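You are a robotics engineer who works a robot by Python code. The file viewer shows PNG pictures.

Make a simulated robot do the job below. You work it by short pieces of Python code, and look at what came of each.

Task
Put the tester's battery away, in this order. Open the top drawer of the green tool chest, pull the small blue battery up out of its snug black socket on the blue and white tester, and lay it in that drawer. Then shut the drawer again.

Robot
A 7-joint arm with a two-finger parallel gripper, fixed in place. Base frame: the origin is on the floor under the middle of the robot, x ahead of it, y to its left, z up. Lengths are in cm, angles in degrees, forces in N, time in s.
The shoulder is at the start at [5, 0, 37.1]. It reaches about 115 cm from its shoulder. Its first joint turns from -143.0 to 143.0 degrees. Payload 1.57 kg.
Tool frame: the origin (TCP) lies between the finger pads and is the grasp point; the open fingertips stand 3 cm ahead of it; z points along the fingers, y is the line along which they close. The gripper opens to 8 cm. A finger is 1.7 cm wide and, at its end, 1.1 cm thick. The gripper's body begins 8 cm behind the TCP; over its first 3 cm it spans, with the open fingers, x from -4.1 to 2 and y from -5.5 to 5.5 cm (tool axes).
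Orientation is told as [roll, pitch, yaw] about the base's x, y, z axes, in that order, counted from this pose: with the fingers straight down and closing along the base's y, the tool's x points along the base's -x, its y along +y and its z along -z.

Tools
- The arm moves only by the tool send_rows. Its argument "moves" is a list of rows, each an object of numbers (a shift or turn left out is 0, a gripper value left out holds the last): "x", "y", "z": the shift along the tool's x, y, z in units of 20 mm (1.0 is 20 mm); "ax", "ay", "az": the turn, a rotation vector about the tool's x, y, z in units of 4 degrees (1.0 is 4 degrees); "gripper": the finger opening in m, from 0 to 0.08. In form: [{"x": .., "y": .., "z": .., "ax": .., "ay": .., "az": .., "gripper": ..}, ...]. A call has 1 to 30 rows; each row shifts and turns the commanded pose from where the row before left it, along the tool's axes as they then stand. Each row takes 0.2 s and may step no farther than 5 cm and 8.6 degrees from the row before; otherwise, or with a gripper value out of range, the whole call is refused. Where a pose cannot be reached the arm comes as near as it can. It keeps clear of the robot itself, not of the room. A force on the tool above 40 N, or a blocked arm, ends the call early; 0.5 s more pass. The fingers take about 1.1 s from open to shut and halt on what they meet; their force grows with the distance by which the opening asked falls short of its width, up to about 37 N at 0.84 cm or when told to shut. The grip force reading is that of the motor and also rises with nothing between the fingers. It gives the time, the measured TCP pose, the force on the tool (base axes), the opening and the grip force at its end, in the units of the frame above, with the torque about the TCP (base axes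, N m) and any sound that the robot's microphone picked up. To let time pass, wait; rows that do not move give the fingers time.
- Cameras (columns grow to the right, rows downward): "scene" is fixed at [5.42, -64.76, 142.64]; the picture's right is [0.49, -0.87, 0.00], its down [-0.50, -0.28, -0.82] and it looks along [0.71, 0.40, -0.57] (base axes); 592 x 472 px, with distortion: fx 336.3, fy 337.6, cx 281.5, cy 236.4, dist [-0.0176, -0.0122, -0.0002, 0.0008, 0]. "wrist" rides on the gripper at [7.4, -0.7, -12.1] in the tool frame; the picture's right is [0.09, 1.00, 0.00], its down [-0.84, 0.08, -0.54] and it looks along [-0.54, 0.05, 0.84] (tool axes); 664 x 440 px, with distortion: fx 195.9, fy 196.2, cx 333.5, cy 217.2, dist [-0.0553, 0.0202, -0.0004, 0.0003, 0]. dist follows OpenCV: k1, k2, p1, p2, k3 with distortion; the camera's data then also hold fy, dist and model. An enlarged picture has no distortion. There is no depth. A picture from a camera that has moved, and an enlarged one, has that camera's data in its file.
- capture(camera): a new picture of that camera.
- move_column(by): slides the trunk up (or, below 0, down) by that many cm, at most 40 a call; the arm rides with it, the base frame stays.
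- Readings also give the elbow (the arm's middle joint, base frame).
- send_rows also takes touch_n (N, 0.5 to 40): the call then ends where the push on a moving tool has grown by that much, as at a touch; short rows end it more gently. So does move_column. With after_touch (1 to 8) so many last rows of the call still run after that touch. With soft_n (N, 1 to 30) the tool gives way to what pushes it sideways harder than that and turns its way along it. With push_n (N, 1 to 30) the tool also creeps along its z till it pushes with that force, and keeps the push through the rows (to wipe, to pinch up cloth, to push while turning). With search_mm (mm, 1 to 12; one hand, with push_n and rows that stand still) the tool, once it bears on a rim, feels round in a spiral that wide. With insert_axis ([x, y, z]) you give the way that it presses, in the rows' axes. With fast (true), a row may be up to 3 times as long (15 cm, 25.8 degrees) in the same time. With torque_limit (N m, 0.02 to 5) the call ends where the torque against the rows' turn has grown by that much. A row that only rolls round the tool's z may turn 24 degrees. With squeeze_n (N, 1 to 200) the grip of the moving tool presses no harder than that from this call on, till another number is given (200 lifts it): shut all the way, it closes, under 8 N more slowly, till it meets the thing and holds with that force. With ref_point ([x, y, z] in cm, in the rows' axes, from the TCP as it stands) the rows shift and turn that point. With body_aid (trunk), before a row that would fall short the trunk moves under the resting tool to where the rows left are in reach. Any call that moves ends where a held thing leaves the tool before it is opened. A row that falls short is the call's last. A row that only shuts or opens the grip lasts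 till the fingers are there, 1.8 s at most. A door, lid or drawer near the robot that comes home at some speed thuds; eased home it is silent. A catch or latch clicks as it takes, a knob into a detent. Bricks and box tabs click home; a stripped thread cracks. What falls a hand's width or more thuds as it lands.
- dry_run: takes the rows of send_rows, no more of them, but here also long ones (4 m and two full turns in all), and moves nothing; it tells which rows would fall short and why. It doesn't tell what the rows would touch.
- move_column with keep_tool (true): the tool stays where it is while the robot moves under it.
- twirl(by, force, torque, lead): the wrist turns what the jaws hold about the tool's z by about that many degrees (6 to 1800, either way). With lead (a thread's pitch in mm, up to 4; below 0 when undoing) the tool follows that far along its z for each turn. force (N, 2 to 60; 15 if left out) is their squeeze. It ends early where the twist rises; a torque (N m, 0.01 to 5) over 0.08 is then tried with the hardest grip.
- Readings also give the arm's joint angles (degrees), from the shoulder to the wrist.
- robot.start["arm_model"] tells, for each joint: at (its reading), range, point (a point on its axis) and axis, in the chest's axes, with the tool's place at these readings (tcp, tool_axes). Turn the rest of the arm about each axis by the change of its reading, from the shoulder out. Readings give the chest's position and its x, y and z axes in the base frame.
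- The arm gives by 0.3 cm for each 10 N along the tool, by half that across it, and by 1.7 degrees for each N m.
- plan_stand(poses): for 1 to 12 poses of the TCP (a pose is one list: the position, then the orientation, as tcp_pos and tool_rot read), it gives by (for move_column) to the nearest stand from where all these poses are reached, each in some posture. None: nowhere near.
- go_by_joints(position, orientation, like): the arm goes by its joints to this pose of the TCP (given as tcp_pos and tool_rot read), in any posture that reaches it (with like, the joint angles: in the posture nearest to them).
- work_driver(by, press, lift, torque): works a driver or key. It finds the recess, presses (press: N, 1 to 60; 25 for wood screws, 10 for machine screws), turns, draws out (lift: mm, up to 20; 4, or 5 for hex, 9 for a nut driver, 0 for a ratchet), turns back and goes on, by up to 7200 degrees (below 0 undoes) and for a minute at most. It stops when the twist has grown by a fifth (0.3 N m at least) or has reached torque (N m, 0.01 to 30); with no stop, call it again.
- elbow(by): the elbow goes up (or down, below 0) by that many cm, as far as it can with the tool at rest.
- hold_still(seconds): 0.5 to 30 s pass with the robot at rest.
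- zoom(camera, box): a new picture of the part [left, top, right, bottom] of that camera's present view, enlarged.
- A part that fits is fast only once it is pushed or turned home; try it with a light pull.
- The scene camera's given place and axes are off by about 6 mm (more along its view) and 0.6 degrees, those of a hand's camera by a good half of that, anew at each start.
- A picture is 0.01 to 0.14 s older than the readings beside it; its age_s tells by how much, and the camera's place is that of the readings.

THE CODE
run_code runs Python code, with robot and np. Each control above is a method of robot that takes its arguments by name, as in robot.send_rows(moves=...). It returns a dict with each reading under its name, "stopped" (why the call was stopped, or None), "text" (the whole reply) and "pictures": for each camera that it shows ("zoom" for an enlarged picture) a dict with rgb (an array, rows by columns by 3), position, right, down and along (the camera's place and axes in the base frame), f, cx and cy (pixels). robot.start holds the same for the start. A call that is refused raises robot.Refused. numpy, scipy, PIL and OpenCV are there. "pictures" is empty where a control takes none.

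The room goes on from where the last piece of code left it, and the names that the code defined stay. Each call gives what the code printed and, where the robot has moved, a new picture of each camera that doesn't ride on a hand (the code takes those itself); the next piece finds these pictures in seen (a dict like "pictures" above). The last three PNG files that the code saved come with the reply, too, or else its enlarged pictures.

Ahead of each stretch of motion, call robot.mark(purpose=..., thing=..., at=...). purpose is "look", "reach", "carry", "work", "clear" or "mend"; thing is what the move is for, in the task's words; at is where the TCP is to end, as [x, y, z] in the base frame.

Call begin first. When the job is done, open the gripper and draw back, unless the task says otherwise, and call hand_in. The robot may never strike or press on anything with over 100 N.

Request:
begin()

```text
The code runs in /workdir/runs/start0.
time_s: 0.0
tcp_pos: [38.99, 6.66, 73.74]
tool_rot: [-0.1, 0.0, 0.0]
force: [0.0, 0.4, -1.0]
moment: [0.01, 0.0, 0.01]
gripper_width: 7.98
grasp_force: 0.0
joint angles: [-5.4, -0.8, -2.7, 18.2, 5.8, 36.4, 7.1]
elbow: [15.44, 3.6, 98.8]
trunk travel left (down, up): [-9.1, 11.9]
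chest position: [0.05, 0.1, 45.6]
chest axes: [[1.0, 0.0, -0.0004], [0.0, 1.0, -0.0012], [0.0004, 0.0012, 1.0]]
at 0 s; pictures: scene
```

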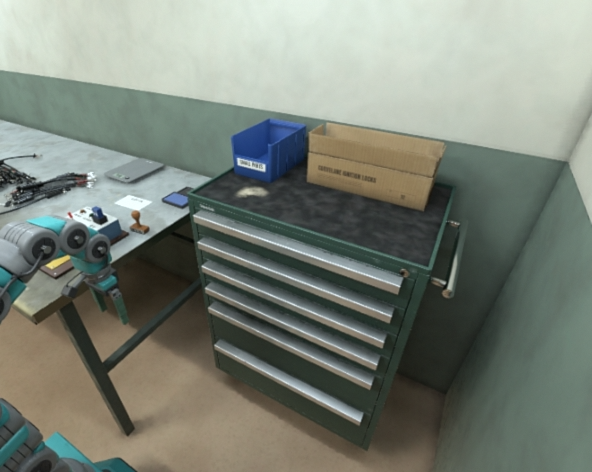

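```python
from PIL import Image
import cv2
print(robot.start.keys())
print(robot.start['arm_model'])
def save(p,name,scale=1):
    im=Image.fromarray(p['rgb'])
    if scale!=1: im=im.resize((int(im.width*scale),int(im.height*scale)),Image.LANCZOS)
    im.save(name)
def meta(p): return {k:v for k,v in p.items() if k!='rgb'}
z1=robot.zoom(camera='scene',box=[50,180,150,260])['pictures']['zoom']; save(z1,'z1.png'); print(meta(z1), z1['rgb'].shape)
z2=robot.zoom(camera='scene',box=[170,160,450,380])['pictures']['zoom']; save(z2,'z2.png'); print(meta(z2), z2['rgb'].shape)
w0=robot.capture(camera='wrist')['pictures']['wrist']; save(w0,'w0.png',1.5); print(meta(w0))
```

```text
dict_keys(['stopped', 'text', 'time_s', 'tcp_pos', 'tool_rot', 'force', 'moment', 'gripper_width', 'grasp_force', 'joint angles', 'elbow', 'trunk travel left (down, up)', 'chest position', 'chest axes', 'pictures', 'arm_model'])
{'at': [-5.37, -0.76, -2.74, 18.23, 5.81, 36.42, 7.07], 'range': [[-141.0, 141.0], [-24.0, 37.0], [-36.0, 36.0], [-17.0, 37.0], [-164.0, 164.0], [-39.0, 39.0], [-172.0, 172.0]], 'point': [[4.98, -0.05, -8.47], [4.69, -0.1, 14.42], [4.08, 0.17, 28.79], [15.24, 3.49, 53.15], [21.98, 4.33, 55.53], [38.97, 6.44, 49.71], [38.97, 6.45, 43.71]], 'axis': [[0.0004, 0.0012, -1.0], [-0.2805, 2.9869, 0.0036], [1.9896, 0.1868, 0.0811], [-0.3569, 3.9661, -0.3775], [0.9366, 0.1158, 0.3306], [-0.3693, 2.9772, 0.0037], [0.0005, 0.0013, -1.0]], 'slides': [False, False, False, False, False, False, False], 'tcp': [38.98, 6.47, 28.21], 'tool_axes': [[-1.0, 0.0, -0.0005], [0.0, 1.0, 0.0013], [0.0005, 0.0013, -1.0]]}
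{'position': array([  5.42, -64.76, 142.64]), 'right': array([ 0.4884, -0.8726,  0.    ]), 'down': array([-0.5002, -0.28  , -0.8194]), 'along': array([ 0.715 ,  0.4002, -0.5733]), 'f': 1938.2, 'cx': 1352.7, 'cy': 333.3, 'age_s': 0.082} (476, 592, 3)
{'position': array([  5.42, -64.76, 142.64]), 'right': array([ 0.4884, -0.8726,  0.    ]), 'down': array([-0.5002, -0.28  , -0.8194]), 'along': array([ 0.715 ,  0.4002, -0.5733]), 'f': 705.3, 'cx': 235.5, 'cy': 166.7, 'age_s': 0.082} (476, 592, 3)
{'position': array([31.68,  5.8 , 85.81]), 'right': array([-0.0918,  0.9957, -0.    ]), 'down': array([0.8372, 0.0772, 0.5414]), 'along': array([ 0.5391,  0.0497, -0.8407]), 'f': 195.9, 'cx': 333.5, 'cy': 217.2, 'fy': 196.2, 'dist': array([-0.0553,  0.0202, -0.0004,  0.0003,  0.    ]), 'model': 'radial', 'age_s': 0.021}
at 0 s; pictures: z1.png, z2.png, w0.png
```

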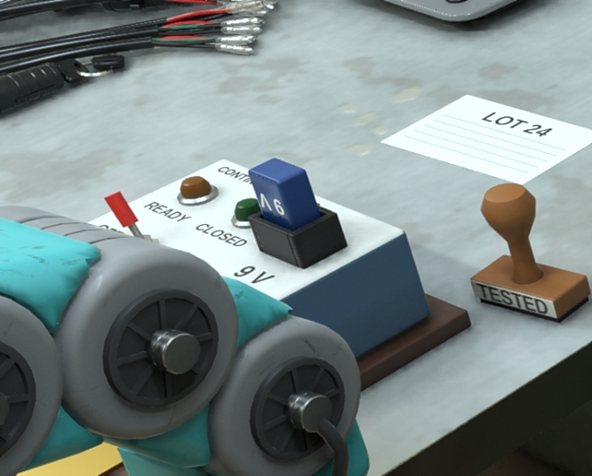

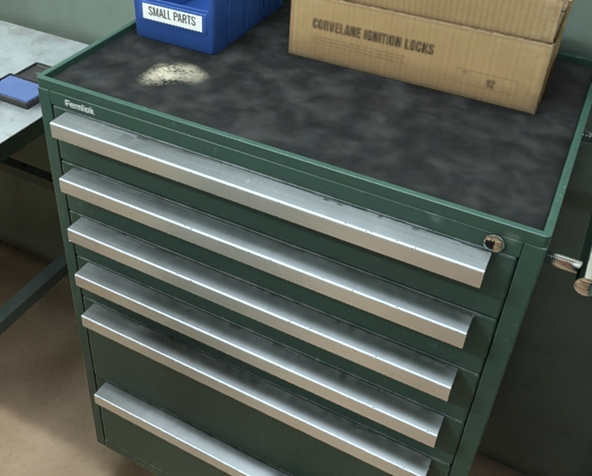

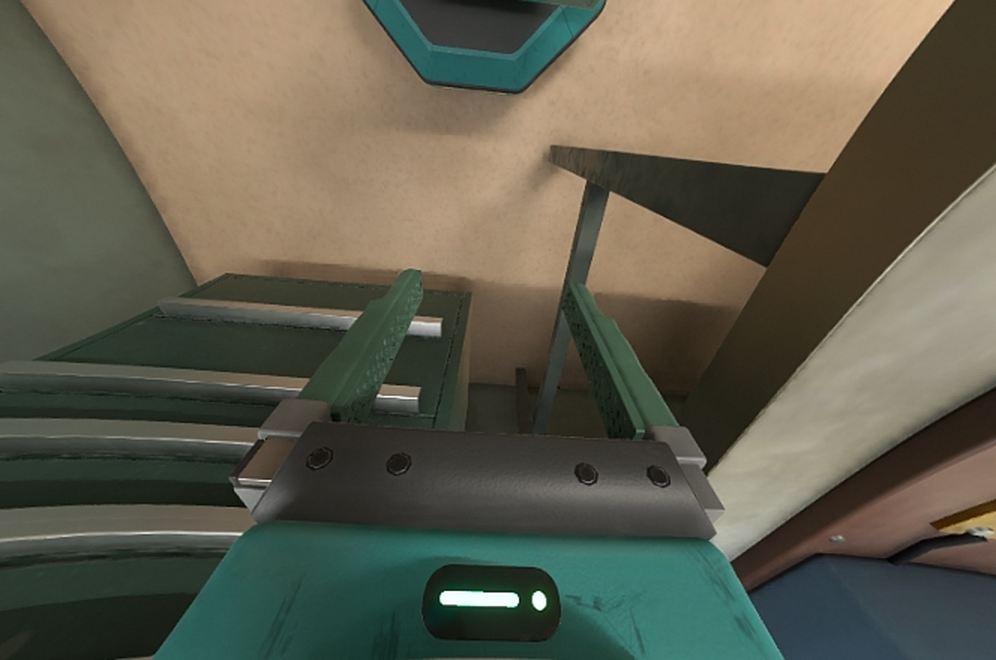

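```python
z3=robot.zoom(camera='scene',box=[360,250,440,330])['pictures']['zoom']; save(z3,'z3.png',1.5); print(meta(z3), z3['rgb'].shape)
z4=robot.zoom(camera='scene',box=[175,185,255,265])['pictures']['zoom']; save(z4,'z4.png',1.5); print(meta(z4))
z5=robot.zoom(camera='wrist',box=[0,150,330,440])['pictures']['zoom']; save(z5,'z5.png',1.5); print(meta(z5), z5['rgb'].shape)
```

```text
{'position': array([  5.42, -64.76, 142.64]), 'right': array([ 0.4884, -0.8726,  0.    ]), 'down': array([-0.5002, -0.28  , -0.8194]), 'along': array([ 0.715 ,  0.4002, -0.5733]), 'f': 1995.3, 'cx': -409.8, 'cy': -80.6, 'age_s': 0.082} (476, 592, 3)
{'position': array([  5.42, -64.76, 142.64]), 'right': array([ 0.4884, -0.8726,  0.    ]), 'down': array([-0.5002, -0.28  , -0.8194]), 'along': array([ 0.715 ,  0.4002, -0.5733]), 'f': 2004.4, 'cx': 693.3, 'cy': 305.7, 'age_s': 0.082}
{'position': array([31.68,  5.8 , 85.81]), 'right': array([-0.0918,  0.9957, -0.    ]), 'down': array([0.8372, 0.0772, 0.5414]), 'along': array([ 0.5391,  0.0497, -0.8407]), 'f': 286.8, 'cx': 553.8, 'cy': 101.5, 'age_s': 0.021} (441, 664, 3)
at 0 s; pictures: z3.png, z4.png, z5.png
```

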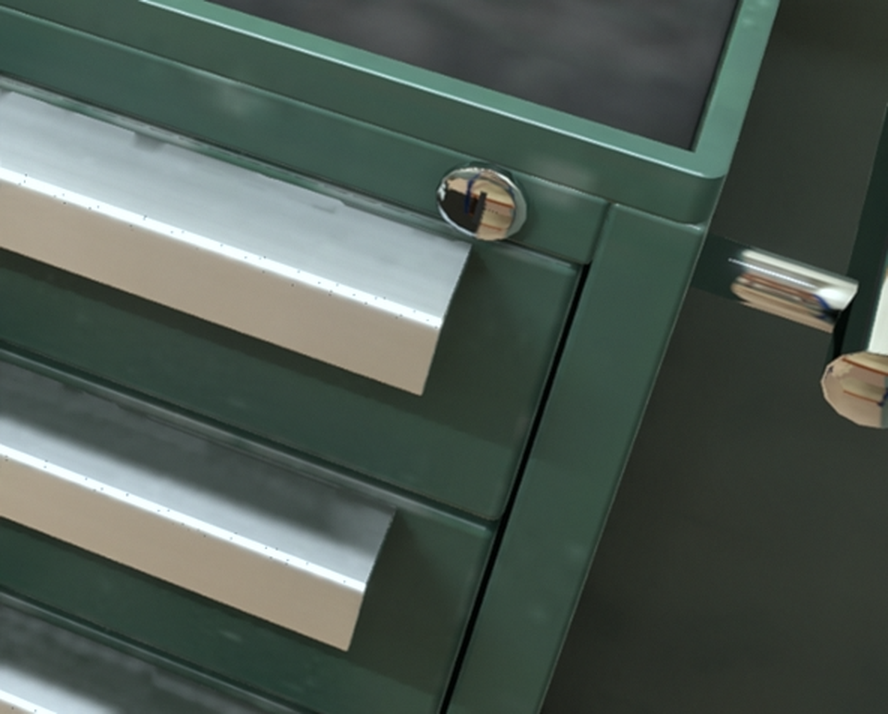

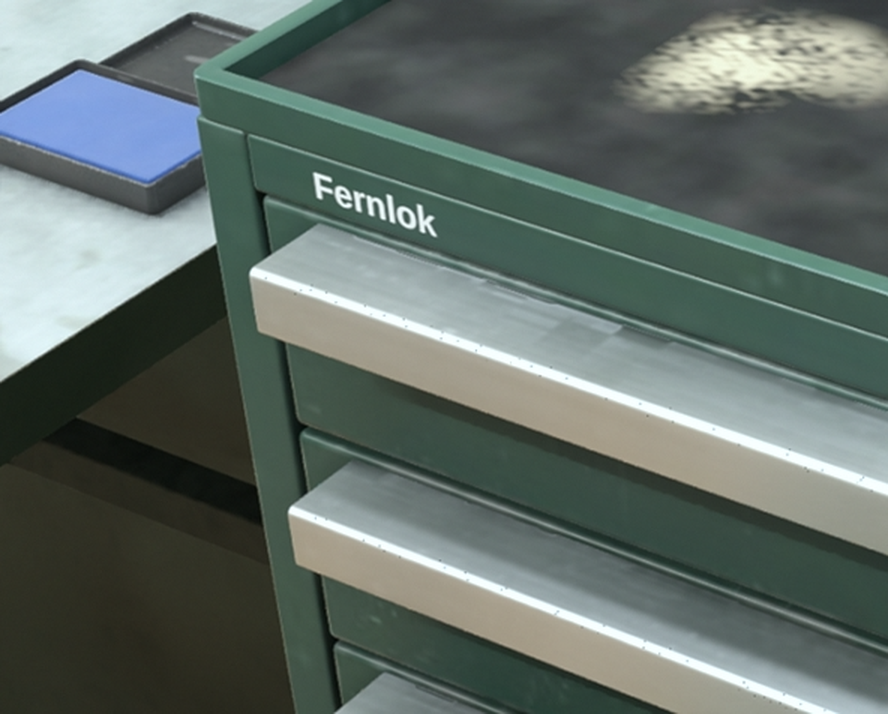

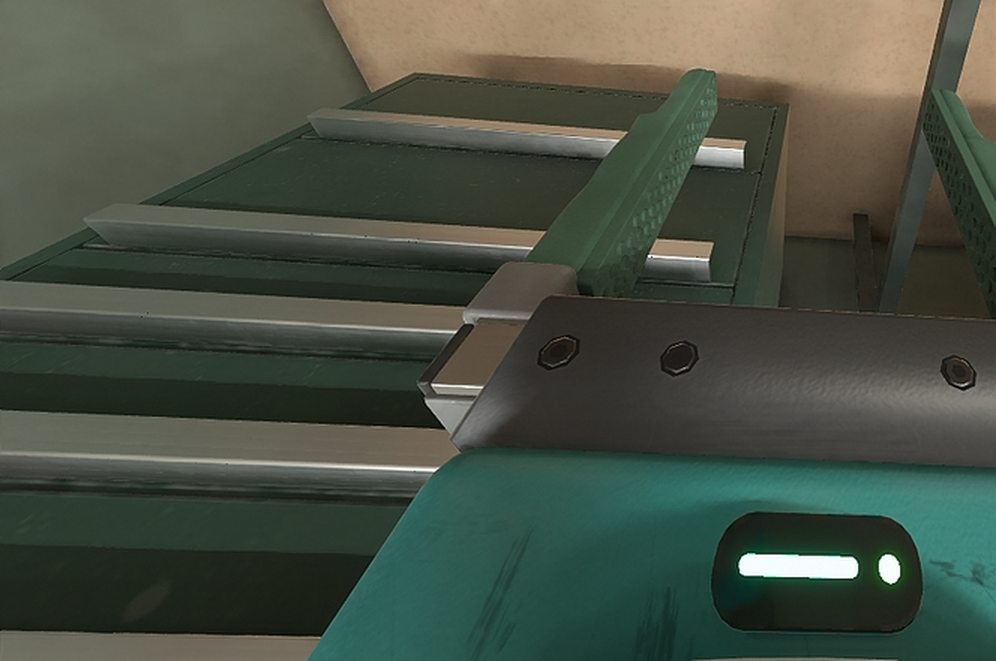

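```python
from scipy.spatial.transform import Rotation as Rot
def ray(p,u,v):
    f=p['f']; fy=p.get('fy',f)
    if 'dist' in p and p['dist'] is not None:
        K=np.array([[f,0,p['cx']],[0,fy,p['cy']],[0,0,1.]])
        x,y=cv2.undistortPointsIter(np.array([[[u,v]]],float),K,np.array(p['dist'],float),None,None,(3,100,1e-9))[0,0]
    else:
        x,y=(u-p['cx'])/f,(v-p['cy'])/fy
    d=np.array(p['along'])+x*np.array(p['right'])+y*np.array(p['down'])
    return np.array(p['position'],float),d/np.linalg.norm(d)
def proj(p,P):
    d=np.array(P,float)-p['position']; z=d@p['along']; x=d@p['right']/z; y=d@p['down']/z
    if 'dist' in p and p['dist'] is not None:
        k1,k2,p1,p2,k3=p['dist']; r2=x*x+y*y; s=1+k1*r2+k2*r2*r2+k3*r2**3
        x,y=x*s+2*p1*x*y+p2*(r2+2*x*x), y*s+p1*(r2+2*y*y)+2*p2*x*y
    return np.array([p['cx']+p['f']*x,p['cy']+p.get('fy',p['f'])*y])
def tri(*rays):
    A=np.zeros((3,3));b=np.zeros(3)
    for o,d in rays:
        M=np.eye(3)-np.outer(d,d);A+=M;b+=M@o
    P=np.linalg.solve(A,b)
    return P,[float(np.linalg.norm(np.cross(P-o,d))) for o,d in rays]
def hit(r,ax,val):
    o,d=r; return o+d*(val-o[ax])/d[ax]
np.set_printoptions(precision=2,suppress=True)
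z6=robot.zoom(camera='scene',box=[190,290,290,390])['pictures']['zoom']; save(z6,'z6.png',1.5)
z7=robot.zoom(camera='scene',box=[310,360,410,460])['pictures']['zoom']; save(z7,'z7.png',1.5)
z8=robot.zoom(camera='wrist',box=[230,170,350,290])['pictures']['zoom']; save(z8,'z8.png',1.5)
```

```text
at 0 s; pictures: z6.png, z7.png, z8.png
```

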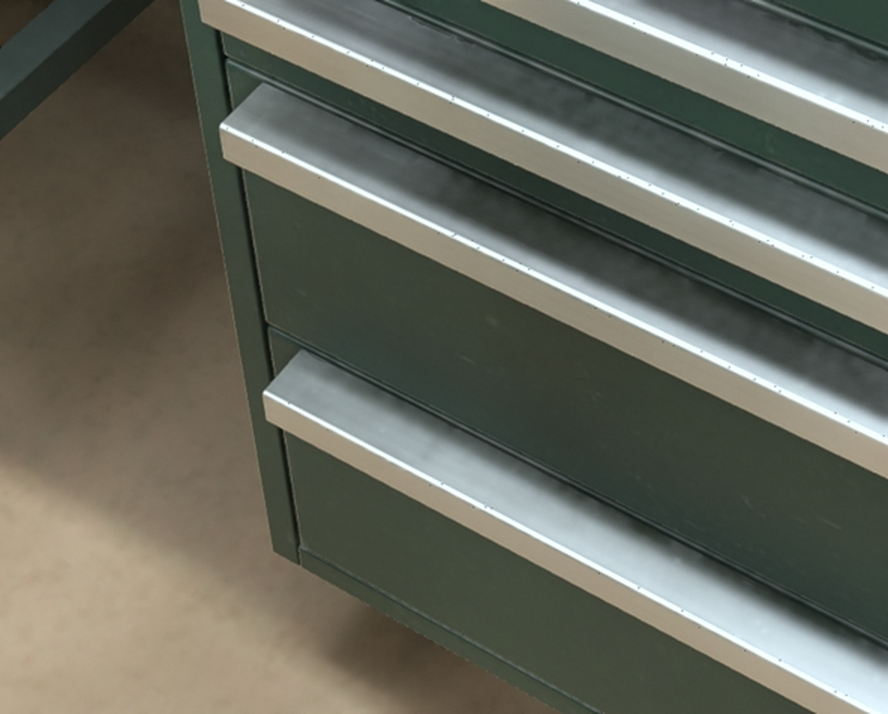

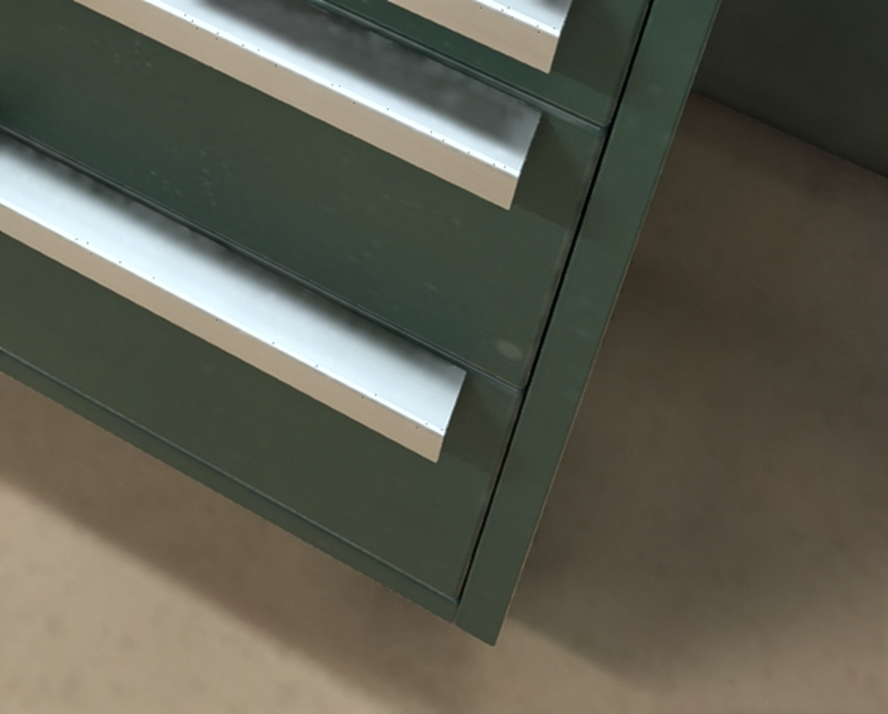

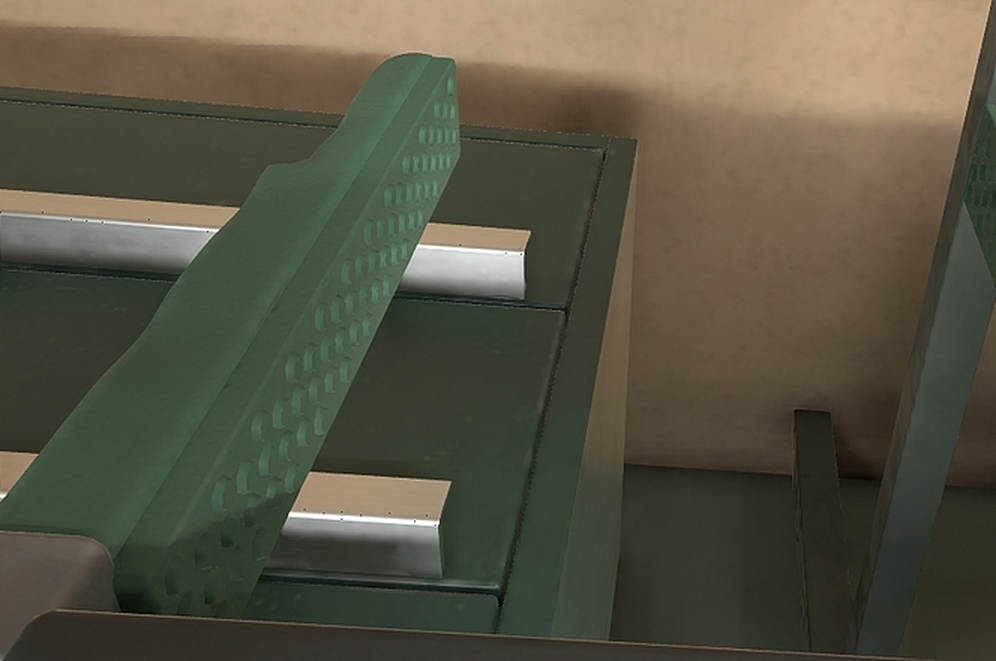

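```python
def R(p,U,V,s=1.5): return ray(p,(U+0.5)/s-0.5,(V+0.5)/s-0.5)
print('h6 L front top',tri(R(z6,263,393),R(z8,524,250)))
print('h6 L front bot',tri(R(z6,268,421),R(z8,531,231)))
print('h6 L back top',tri(R(z6,302,350),R(z8,525,299)))
print('h5 L front top',tri(R(z6,220,125),R(z8,440,521)))
print('h5 L front bot',tri(R(z6,224,158),R(z8,450,481)))
print('h5 L back top',tri(R(z6,263,83),R(z8,442,577)))
print('chest L bottom',tri(R(z6,274,552),R(z8,637,139)))
print('chest R bottom',tri(R(z7,495,646),R(z5,414,73)))
print('h6 R front bot',tri(R(z7,437,462),R(z5,320,108)))
print('h6 R front top',tri(R(z7,444,433),R(z5,307,117)))
print('h5 R front bot',tri(R(z7,510,209),R(z5,114,204)))
print('h5 R front top',tri(R(z7,518,176),R(z5,83,220)))
```

```text
h6 L front top (array([63.54, -3.17, 36.3 ]), [0.3182463401978414, 0.318246340197824])
h6 L front bot (array([63.61, -3.17, 33.99]), [0.4119424310558329, 0.411942431055821])
h6 L back top (array([66.84, -3.2 , 36.25]), [0.3531703060263561, 0.35317030602636734])
h5 L front top (array([63.79, -3.1 , 56.23]), [0.13920287127727532, 0.13920287127726647])
h5 L front bot (array([63.62, -3.17, 54.16]), [0.17479073429510544, 0.17479073429510716])
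h5 L back top (array([66.98, -3.19, 56.3 ]), [0.1460962687667075, 0.14609626876671464])
chest L bottom (array([66.72,  1.47, 14.85]), [0.5243589445110918, 0.5243589445111042])
chest R bottom (array([ 67.19, -65.31,  13.54]), [0.7649441745606229, 0.7649441745606076])
h6 R front bot (array([ 63.79, -60.62,  33.34]), [0.6332644417101053, 0.6332644417101126])
h6 R front top (array([ 64.12, -60.56,  35.3 ]), [0.6306441735764047, 0.6306441735764078])
h5 R front bot (array([ 64.13, -60.73,  53.3 ]), [0.5404621469871392, 0.5404621469871256])
h5 R front top (array([ 64.25, -60.68,  55.45]), [0.5420895388939013, 0.5420895388939381])
at 0 s; pictures: none, as the robot has not moved
```

```python
for n,p,U,V,x in [('h1 L ft',z4,250,270,63.7),('h1 L fb',z4,258,331,63.7),('h1 L bt',z4,320,224,66.9),('h2 L ft',z4,289,510,63.7),('h2 L fb',z4,297,566,63.7),
  ('h1 R ft',z3,441,326,64.1),('h1 R fb',z3,422,395,64.1),('h1 R bt',z3,472,244,67.3),('h2 R ft',z3,365,588,64.1),('h2 R fb',z3,348,650,64.1),
  ('top L',z4,195,70,66.7),('top R',z3,724,178,67.1),('dr top L',z4,265,197,66.9),('dr bot L',z4,298,422,66.9),('dr top R',z3,582,266,67.3),('dr bot R',z3,499,518,67.3)]:
    print(n,hit(R(p,U,V),0,x))
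s0=robot.capture(camera='scene')['pictures']['scene']; save(s0,'s0.png',2)
z9=robot.zoom(camera='scene',box=[0,150,220,450])['pictures']['zoom']; save(z9,'z9.png',2)
z10=robot.zoom(camera='wrist',box=[400,140,664,440])['pictures']['zoom']; save(z10,'z10.png',1.5)
```

```text
h1 L ft [63.7  -3.74 93.43]
h1 L fb [63.7  -3.62 91.13]
h1 L bt [66.9  -3.86 93.49]
h2 L ft [63.7  -3.59 84.08]
h2 L fb [63.7  -3.5  81.72]
h1 R ft [ 64.1  -61.1   92.41]
h1 R fb [ 64.1 -61.1  90.1]
h1 R bt [ 67.3  -61.09  92.54]
h2 R ft [ 64.1  -61.01  83.11]
h2 R fb [ 64.1  -61.01  80.72]
top L [66.7   0.27 98.06]
top R [ 67.1  -66.01  96.91]
dr top L [66.9  -1.63 93.86]
dr bot L [66.9  -1.39 84.98]
dr top R [ 67.3  -63.65  92.94]
dr bot R [ 67.3  -63.52  84.04]
at 0 s; pictures: s0.png, z9.png, z10.png
```

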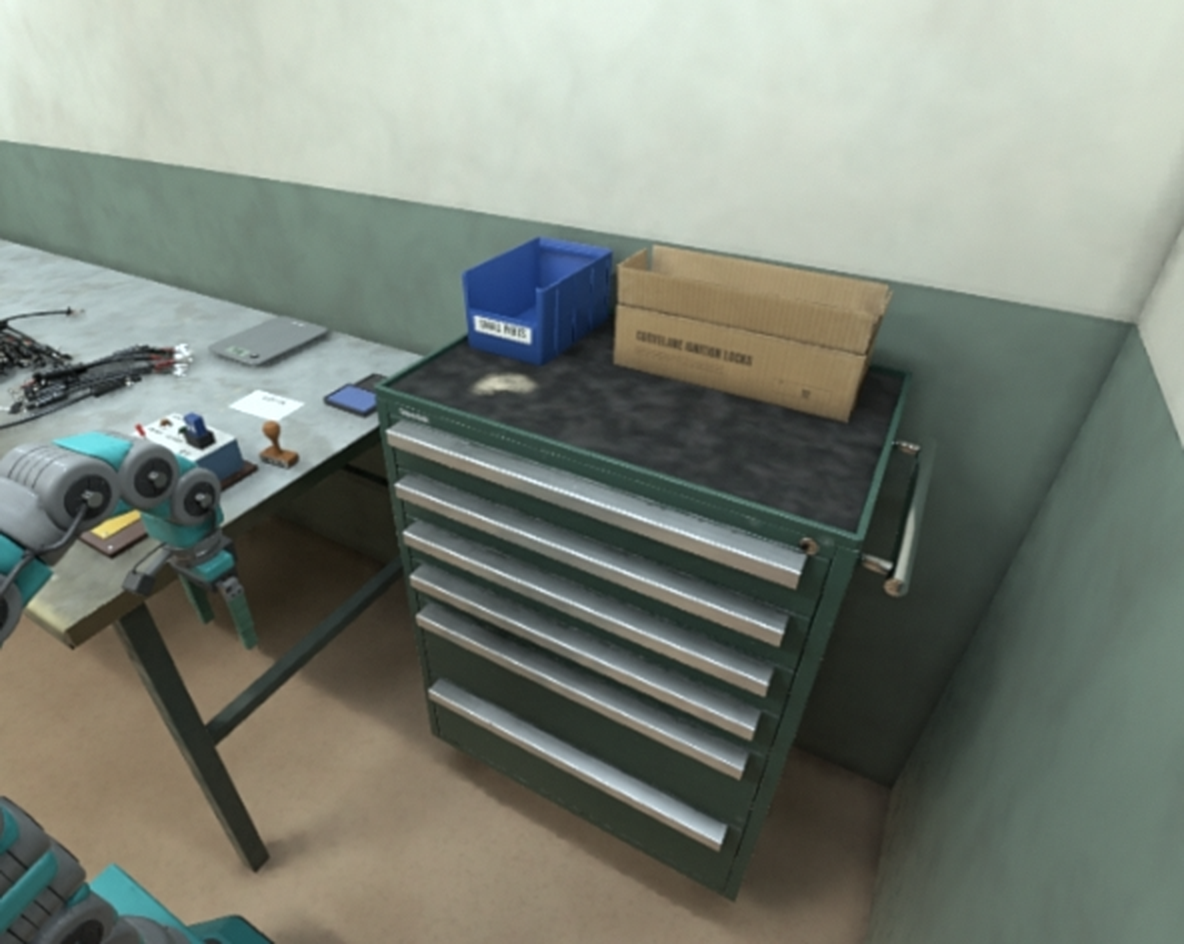

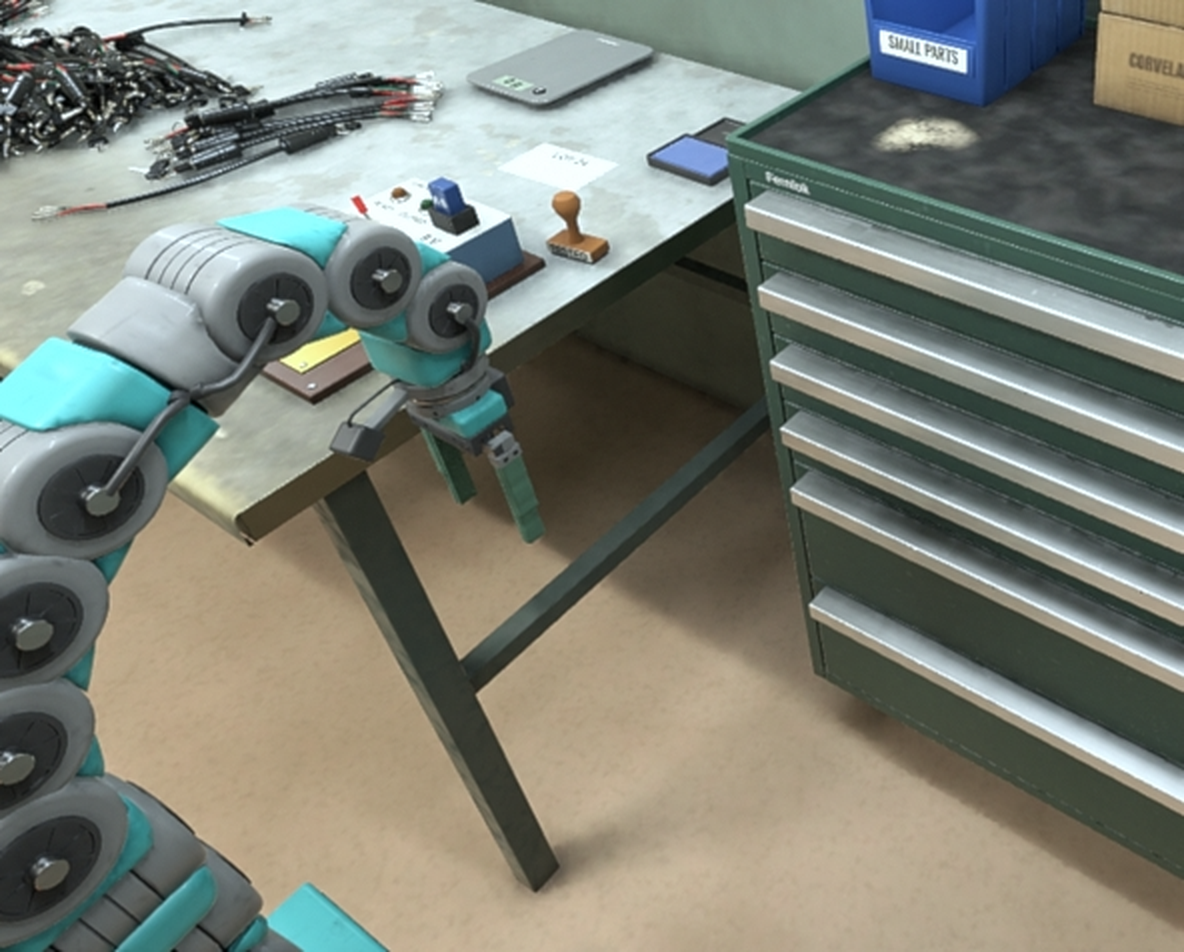

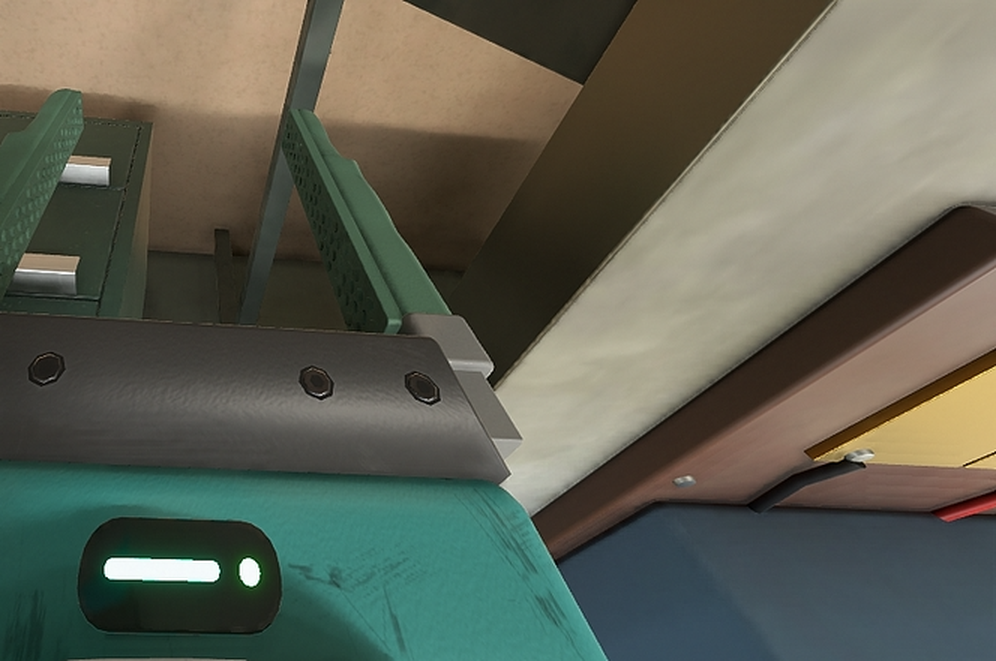

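```python
z11=robot.zoom(camera='scene',box=[60,260,160,340])['pictures']['zoom']; save(z11,'z11.png',1.5)
z12=robot.zoom(camera='scene',box=[80,370,180,450])['pictures']['zoom']; save(z12,'z12.png',1.5)
z13=robot.zoom(camera='wrist',box=[340,70,450,145])['pictures']['zoom']; save(z13,'z13.png',1.5)
for P in [[38.99-.85,6.66-4,70.74],[38.99+.85,6.66-4,70.74],[38.99-.85,6.66+4,70.74],[38.99+.85,6.66+4,70.74]]:
    print((proj(z11,P)+.5)*1.5,(proj(z8,P)+.5)*1.5)
```

```text
[583.31 553.95] [493.22  61.47]
[627.05 517.54] [496.79 161.34]
[415.45 460.04] [1013.83  106.18]
[459.86 426.03] [989.76 201.39]
at 0 s; pictures: z11.png, z12.png, z13.png
```

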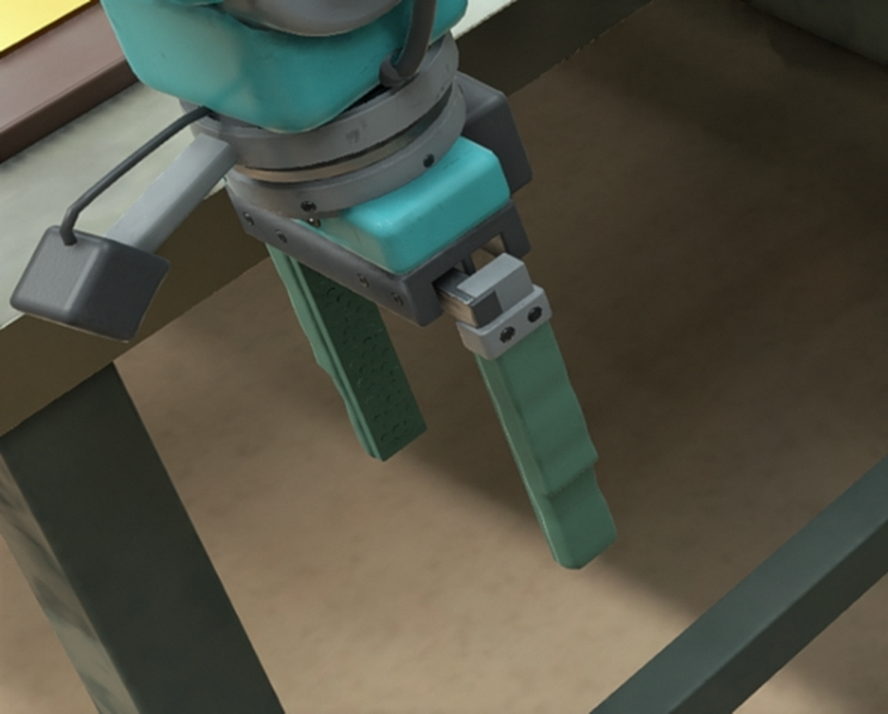

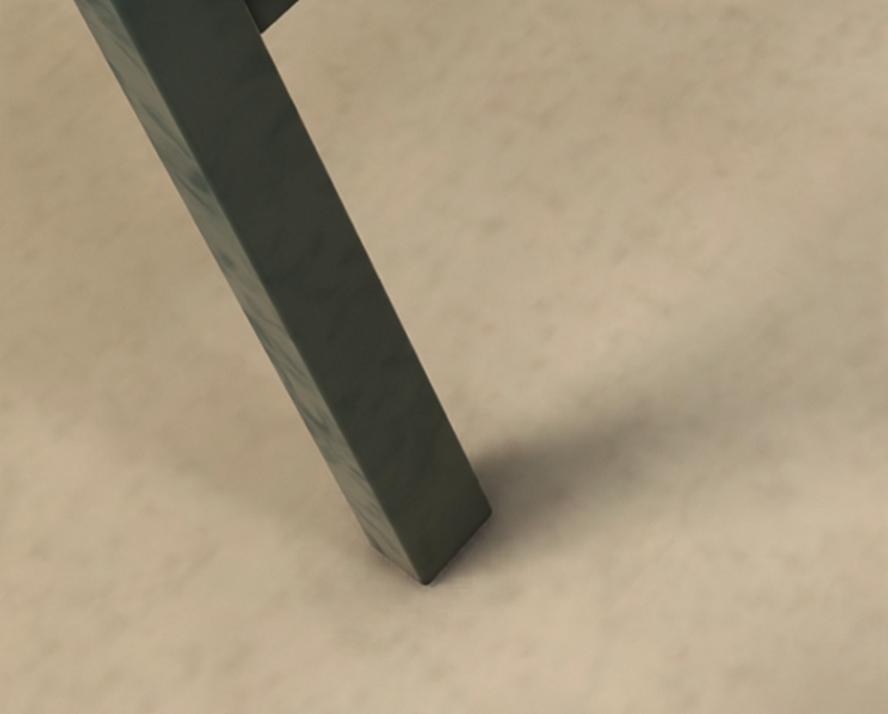

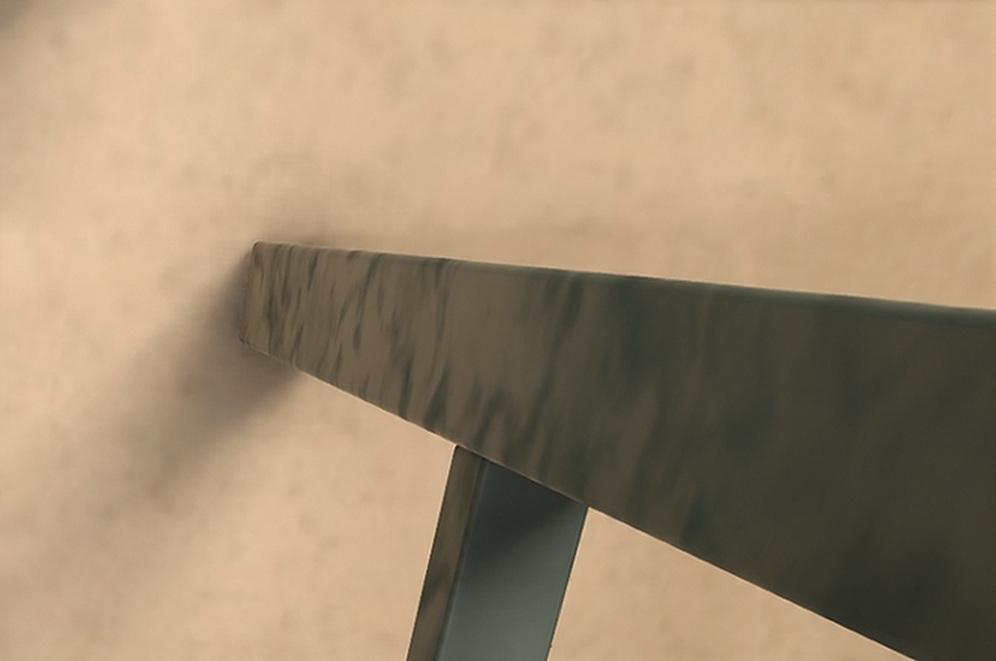

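```python
z14=robot.zoom(camera='wrist',box=[255,150,405,250])['pictures']['zoom']; save(z14,'z14.png',1.5)
R0=np.diag([-1.,1,-1])
def RM(rpy): return Rot.from_euler('xyz',rpy,degrees=True).as_matrix()@R0
def RPY(M): return Rot.from_matrix(M@R0.T).as_euler('xyz',degrees=True)
p0=np.array(robot.start['tcp_pos']); M0=RM(robot.start['tool_rot'])
for t in [[.85,-4,3],[-.85,-4,3],[.85,4,3],[-.85,4,3]]:
    print((proj(z14,p0+M0@t)+.5)*1.5)
```

```text
[224.22 205.68]
[228.57 326.43]
[853.53 259.28]
[824.47 374.34]
at 0 s; pictures: z14.png
```

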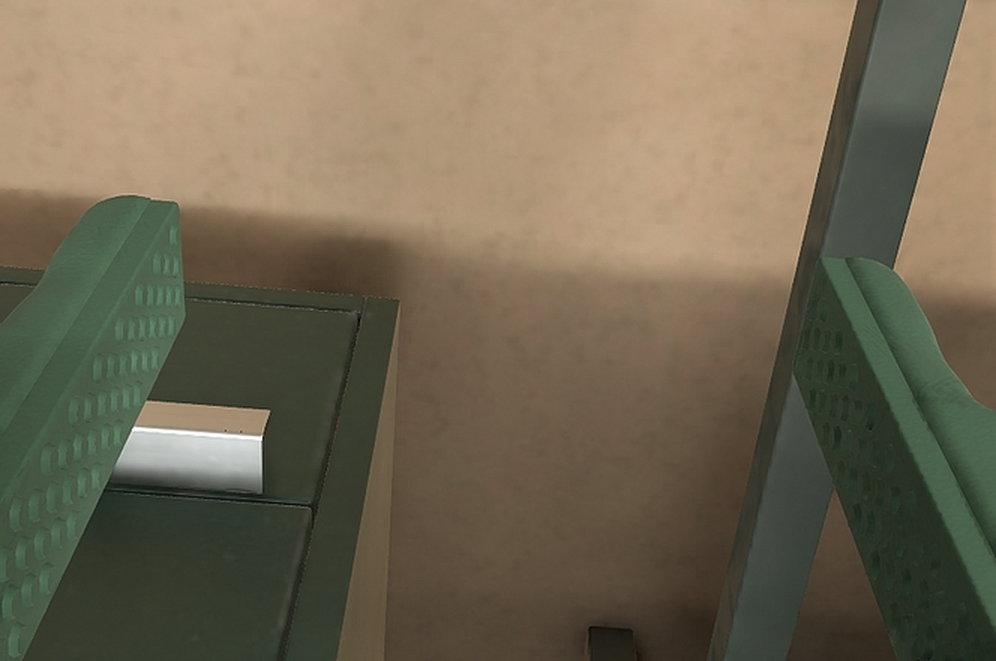

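```python
from scipy.optimize import least_squares
def corr(p,c):
    q=dict(p); A=np.array([p['right'],p['down'],p['along']]).T
    A2=A@Rot.from_rotvec(np.radians(c[3:6])).as_matrix()
    q['position']=np.array(p['position'])+A@c[:3]; q['right'],q['down'],q['along']=A2.T
    return q
def is_scene(p): return np.linalg.norm(np.array(p['position'])-[5.42,-64.76,142.64])<0.5
par=dict(x0=63.9,yaw=0,yL=-3.2,yR=-60.7,z6=36,z5=56,z2=83.6,z1=93,dep=3.2,lip=2.3,yCL=1,yCR=-65.5,zb=14,zt=97.5,lx1=35,lx2=40,ly=20)
def CP(q,dx,y,z): return np.array([q['x0']+dx-np.radians(q['yaw'])*(y+32),y,z])
def H(i,side,k):
    return lambda q: CP(q,q['dep'] if k=='bt' else 0,q['y'+side],q['z%d'%i]-(q['lip'] if k=='fb' else 0))
obs=[(z6,263,393,H(6,'L','ft')),(z8,524,250,H(6,'L','ft')),(z6,268,421,H(6,'L','fb')),(z8,531,231,H(6,'L','fb')),(z6,302,350,H(6,'L','bt')),(z8,525,299,H(6,'L','bt')),
(z6,220,125,H(5,'L','ft')),(z8,440,521,H(5,'L','ft')),(z6,224,158,H(5,'L','fb')),(z8,450,481,H(5,'L','fb')),(z6,263,83,H(5,'L','bt')),(z8,442,577,H(5,'L','bt')),
(z7,437,462,H(6,'R','fb')),(z5,320,108,H(6,'R','fb')),(z7,444,433,H(6,'R','ft')),(z5,307,117,H(6,'R','ft')),(z7,510,209,H(5,'R','fb')),(z5,114,204,H(5,'R','fb')),(z7,518,176,H(5,'R','ft')),(z5,83,220,H(5,'R','ft')),
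(z4,250,270,H(1,'L','ft')),(z4,258,331,H(1,'L','fb')),(z4,320,224,H(1,'L','bt')),(z4,289,510,H(2,'L','ft')),(z4,297,566,H(2,'L','fb')),
(z3,441,326,H(1,'R','ft')),(z3,422,395,H(1,'R','fb')),(z3,472,244,H(1,'R','bt')),(z3,365,588,H(2,'R','ft')),(z3,348,650,H(2,'R','fb')),
(z6,274,552,lambda q:CP(q,q['dep'],q['yCL'],q['zb'])),(z8,637,139,lambda q:CP(q,q['dep'],q['yCL'],q['zb'])),
(z7,495,646,lambda q:CP(q,q['dep'],q['yCR'],q['zb'])),(z5,414,73,lambda q:CP(q,q['dep'],q['yCR'],q['zb'])),
(z12,427,586,lambda q:np.array([q['lx1'],q['ly'],0])),(z13,255,241,lambda q:np.array([q['lx1'],q['ly'],0])),
(z12,493,514,lambda q:np.array([q['lx2'],q['ly'],0])),(z13,239,342,lambda q:np.array([q['lx2'],q['ly'],0]))]
def fixed(P): return lambda q,P=np.array(P):P
for t,uv in zip([[.85,-4,3],[-.85,-4,3],[.85,4,3],[-.85,4,3]],[(179,203),(185,318),(821,258),(792,372)]):
    obs.append((z14,*uv,fixed(p0+M0@t)))
obs+= [(z11,384,460,fixed(p0+M0@[.85,4,3])),(z11,427,429,fixed(p0+M0@[-.85,4,3]))]
def BA(show=True):
    global cs,cw,par
    keys=list(par)
    def res(x):
        cs,cw=x[:6],x[6:12]; q=dict(zip(keys,x[12:]))
        r=list(cs/[.5,.5,.9,.5,.5,.5])+list(cw/[.3,.3,.4,.3,.3,.3])
        for p,U,V,fn in obs:
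            pp=corr(p,cs if is_scene(p) else cw)
            r+=list(((proj(pp,fn(q))+.5)*1.5-.5-[U,V])/2.5)
        return np.array(r)
    s=least_squares(res,np.r_[np.zeros(12),[par[k] for k in keys]],loss='soft_l1')
    cs,cw=s.x[:6],s.x[6:12]; par=dict(zip(keys,s.x[12:]))
    sd=np.sqrt(np.diag(np.linalg.inv(s.jac.T@s.jac)))
    print('cs',cs,'cw',cw); print({k:(round(float(v),2),round(float(e),2)) for (k,v),e in zip(par.items(),sd[12:])})
    if show: print(np.round(res(s.x)[12:]*2.5,0))
BA()
def C(p): return corr(p,cs if is_scene(p) else cw)
def RC(p,U,V,s=1.5): return R(C(p),U,V,s)
print('board corner',tri(RC(z9,313,394,2),RC(z10,962,208)))
```

```text
Traceback (most recent call last):
  File "code8", line 41, in <module>
    BA()
    ~~^^
  File "code8", line 38, in BA
    sd=np.sqrt(np.diag(np.linalg.inv(s.jac.T@s.jac)))
                       ~~~~~~~~~~~~~^^^^^^^^^^^^^^^
numpy.linalg.LinAlgError: Singular matrix
at 0 s; pictures: none, as the robot has not moved
```

```python
par.pop('zt')
BA()
def C(p): return corr(p,cs if is_scene(p) else cw)
def RC(p,U,V,s=1.5): return R(C(p),U,V,s)
print('board corner',tri(RC(z9,313,394,2),RC(z10,962,208)))
```

```text
cs [-0.02 -0.13  0.73  0.15  0.21 -0.62] cw [ 0.46  0.01  0.26  0.03  0.1  -0.01]
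{'x0': (65.15, 0.19), 'yaw': (0.05, 0.22), 'yL': (-2.87, 0.14), 'yR': (-60.97, 0.37), 'z6': (34.5, 0.26), 'z5': (55.07, 0.16), 'z2': (83.1, 0.13), 'z1': (92.45, 0.14), 'dep': (3.35, 0.07), 'lip': (2.3, 0.06), 'yCL': (1.91, 0.21), 'yCR': (-65.87, 0.42), 'zb': (12.37, 0.41), 'lx1': (31.53, 0.15), 'lx2': (35.36, 0.16), 'ly': (19.1, 0.15)}
[ 0.  1.  0.  2. -0. -0. -0. -0.  0. -1. -0.  1. -0.  1. -1.  1.  1.  1.
  1.  0.  0. -0.  1.  0. -1. -1.  3.  0. -0.  2. -1. -1. -1. -1.  1. -0.
  1.  0. -2. -1. -1.  1.  1.  1. -1.  1. -1. -0.  0. -1.  0. -1. -1. -1.
  1.  0. -0.  2. -0. -0. -0. -0. -1. -0. -0.  0. -0. -0. -0.  1. -0.  1.
  1. -2.  0. -2.  0. -2.  1.  6. -1. -2. -0.  1. -1.  1.  1. -2.]
board corner (array([37.34, 28.76, 76.35]), [0.31875777097295066, 0.3187577709729382])
at 0 s; pictures: none, as the robot has not moved
```

```python
b=hit(RC(z1,430,315,1),2,76.4); print('tester corner bottom',b)
t=hit(RC(z1,403,231,1),0,b[0]); print('top',t, hit(RC(z1,403,231,1),1,b[1]))
zt=hit(RC(z1,403,231,1),1,b[1])[2]
for n,uv in [('far corner',(222,160)),('edge',(283,299)),('sock near',(304,268)),('sock right',(347,245)),('sock left',(260,249))]:
    print(n,hit(RC(z1,*uv,1),2,zt))
from scipy.spatial.transform import Slerp
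state={'p':p0.copy(),'M':M0.copy()}
def upd(r):
    state['p']=np.array(r['tcp_pos'],float); state['M']=RM(r['tool_rot']); state['r']=r
    return r
def to_rows(poses,p=None,M=None):
    p=state['p'] if p is None else p; M=state['M'] if M is None else M
    rows=[]
    for P in poses:
        q,N=P[0],P[1]
        d=M.T@(q-p)/2; a=np.degrees(Rot.from_matrix(M.T@N).as_rotvec())/4
        row=dict(zip(['x','y','z','ax','ay','az'],[float(v) for v in np.r_[d,a]]))
        if len(P)>2 and P[2] is not None: row['gripper']=float(P[2])
        rows.append(row); p,M=q,N
    return rows
def ease(n,a=0.25,b=0.25):
    t=(np.arange(n)+.5)/n
    v=np.minimum(1,np.minimum(t/a if a>0 else 1,(1-t)/b if b>0 else 1))*np.ones(n)
    return np.cumsum(v)/v.sum()
def slerp(M,N,s): return M@Rot.from_rotvec(Rot.from_matrix(M.T@N).as_rotvec()*s).as_matrix()
def bez(pts,s):
    pts=[np.array(p,float) for p in pts]
    while len(pts)>1: pts=[a*(1-s)+b*s for a,b in zip(pts,pts[1:])]
    return pts[0]
MA=np.array([[0,1,0],[0,0,1],[1,0,0.]]).T   # x=+Y, y=+Z, z=+X
MB=np.array([[0,-1,0],[0,0,-1],[1,0,0.]]).T
print(RPY(MA),RPY(MB))
for Mh in (MA,MB):
    poses=[(bez([p0,[52,-32,91.3]],s),slerp(M0,Mh,s)) for s in ease(20)]
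    poses+=[(np.array([x,-32,91.3]),Mh) for x in (58,64.7,58,52,46,42,38,34,30)]
    print(robot.dry_run(moves=to_rows(poses))['text'])
```

```text
tester corner bottom [62.66 30.09 76.4 ]
top [62.66 30.13 82.29] [62.64 30.09 82.32]
far corner [62.59 46.47 82.32]
edge [54.58 29.81 82.32]
sock near [57.19 31.55 82.32]
sock right [60.01 31.56 82.32]
sock left [57.23 35.44 82.32]
[ 90.   0. -90.] [-90.   0.  90.]
every row is in reach
every row is in reach
at 0 s; pictures: scene
```

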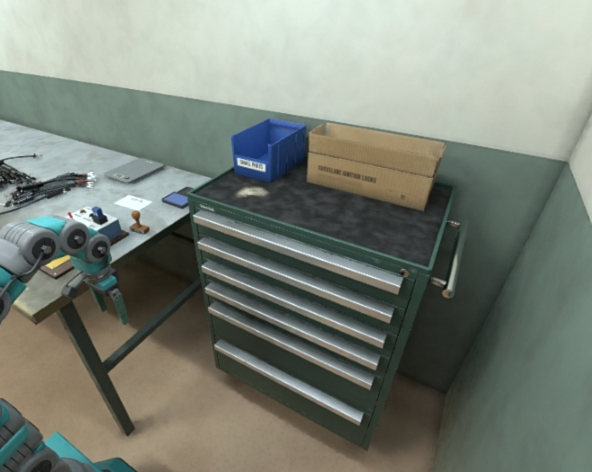

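```python
am=robot.start['arm_model']; chest=np.array(robot.start['chest position'])
def FK(q,all=False):
    Rr=np.eye(3); t=np.zeros(3); pts=[]
    for i in range(7):
        a=np.array(am['axis'][i]); p=np.array(am['point'][i]); pts.append(Rr@p+t+chest)
        Ri=Rot.from_rotvec(a*np.radians(q[i]-am['at'][i])).as_matrix()
        t=t+Rr@(p-Ri@p); Rr=Rr@Ri
    out=(Rr@am['tcp']+t+chest, Rr@np.array(am['tool_axes']).T)
    return out+(np.array(pts),) if all else out
sc=np.array([np.linalg.norm(a) for a in am['axis']]); lo,hi=np.array(am['range']).T
def IKpath(poses,q):
    q=np.array(q,float); out=[]
    for P in poses:
        def f(x):
            p,M=FK(x); return np.r_[p-P[0],np.degrees(Rot.from_matrix(M.T@P[1]).as_rotvec()),0.02*(x-q)*sc]
        q=least_squares(f,np.clip(q,lo+1e-3,hi-1e-3),bounds=(lo,hi)).x; out.append(q)
    return np.array(out)
MG=RM([0,-45,0]); s=np.sqrt(.5)
MP=np.array([[0,-s,s],[-1,0,0],[0,-s,-s]]).T
print(MG.T, RPY(MP))
for Mh in (MA,MB):
    poses=[(bez([p0,[54,-32,91.3]],s),slerp(M0,Mh,s)) for s in ease(6)]
    poses+=[(np.array([x,-32,91.3]),Mh) for x in (64.7,52,44,39)]
    poses+=[(bez([[39,-32,91.3],[36,-15,104],[52,33.5,94]],s),slerp(Mh,MG,s)) for s in ease(7)]
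    poses+=[(np.array([56.6,33.5,88]),MG),(np.array([56.6,33.5,94]),MG)]
    poses+=[(bez([[56.6,33.5,94],[56,25,108],[57,-28,100]],s),slerp(MG,MP,s)) for s in ease(7)]
    poses+=[(np.array([57,-30,88]),MP)]
    print(robot.dry_run(moves=to_rows(poses))['text'])
    print(np.round(IKpath(poses,am['at'])))
```

```text
[[-0.71  0.   -0.71]
 [ 0.    1.    0.  ]
 [ 0.71  0.   -0.71]] [ 0. 45. 90.]
would fall short: row 15, 19, 20, 21, 22, 23, 24, 25, 26, 27 (row 15: the arm would meet the robot's body; short by 2.9 cm and 3.0 degrees; the last pose is in reach with the trunk moved by 5.0 cm; with body_aid the robot looks for a place from which the rows are in reach)
[[  -1.   -1.   -1.   18.    6.   35.    7.]
 [  13.   -2.    7.   18.    7.   32.    8.]
 [  23.   -2.   14.   18.   10.   28.   10.]
 [  28.   -0.   20.   17.   15.   24.   14.]
 [  27.    1.   24.   15.   22.   19.   17.]
 [  26.    2.   25.   15.   25.   17.   18.]
 [  20.    7.   20.    9.   35.   18.   26.]
 [  28.    1.   26.   16.   25.   17.   17.]
 [  38.   -1.   28.   18.   21.   18.   16.]
 [  45.   -3.   30.   19.   19.   19.   17.]
 [  44.   -3.   28.   19.   18.   20.   16.]
 [  41.   -5.   23.   19.   17.   22.   15.]
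 [  32.   -7.   14.   18.   18.   24.   15.]
 [  21.   -8.    3.   17.   23.   26.   17.]
 [  10.   -6.  -10.   12.   29.   30.   26.]
 [ -22.    4.  -10.    2.   -4.   39.   35.]
 [ -43.    7.   -5.    1.  -26.   39.   28.]
 [ -38.   10.   -5.   -1.  -24.   39.   27.]
 [ -38.    8.   -5.   -0.  -24.   39.   26.]
 [ -39.    7.   -4.    1.  -24.   39.   20.]
 [ -39.    5.   -1.    4.  -23.   39.    2.]
 [ -30.    3.   -1.    8.  -21.   39.  -21.]
 [ -15.    2.   -3.   10.  -20.   39.  -51.]
 [  -3.    3.   -3.   10.  -32.   39.  -87.]
 [  -2.    6.    1.    6.  -55.   39. -122.]
 [   6.    7.   -1.    4.  -53.   39. -133.]
 [  11.   10.   -3.    3.  -48.   39. -130.]]
would fall short: row 13, 19, 20, 21, 22, 23, 24, 25, 26, 27 (row 13: the arm would meet the robot's body; short by 2.2 cm and 4.0 degrees; the last pose is in reach with the trunk moved by 5.0 cm; with body_aid the robot looks for a place from which the rows are in reach)
[[  -5.   -1.   -3.   18.    1.   35.    0.]
 [  -3.   -3.   -3.   19.  -12.   30.  -19.]
 [   1.   -4.    2.   21.  -24.   21.  -36.]
 [   5.   -5.   12.   21.  -39.   14.  -58.]
 [  -4.   -7.   32.   14.  -41.   15. -119.]
 [  -8.   -7.   36.    9.  -28.   19. -148.]
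 [  -6.    4.   29.    3.    8.   23. -150.]
 [  10.   -3.   33.   12.   -6.   18. -151.]
 [  21.   -6.   35.   15.  -10.   19. -149.]
 [  30.   -7.   36.   17.  -10.   20. -149.]
 [  31.   -7.   33.   18.   -8.   19. -139.]
 [  33.   -8.   21.   20.    2.   17. -111.]
 [  33.   -9.    6.   20.   16.   20.  -81.]
 [  30.  -10.   -7.   17.   31.   26.  -49.]
 [  27.   -8.  -16.   10.   43.   33.   -8.]
 [ -26.    4.  -10.    2.  -10.   39.   25.]
 [ -43.    7.   -5.    1.  -27.   39.   28.]
 [ -38.   10.   -5.   -1.  -24.   39.   27.]
 [ -38.    8.   -5.   -0.  -24.   39.   26.]
 [ -39.    7.   -4.    1.  -24.   39.   20.]
 [ -39.    5.   -1.    4.  -23.   39.    2.]
 [ -30.    3.   -1.    8.  -21.   39.  -21.]
 [ -15.    2.   -3.   10.  -20.   39.  -51.]
 [  -3.    3.   -3.   10.  -32.   39.  -87.]
 [  -2.    6.    1.    6.  -55.   39. -122.]
 [   6.    7.   -1.    4.  -53.   39. -133.]
 [  11.   10.   -3.    3.  -48.   39. -130.]]
at 0 s; pictures: scene
```

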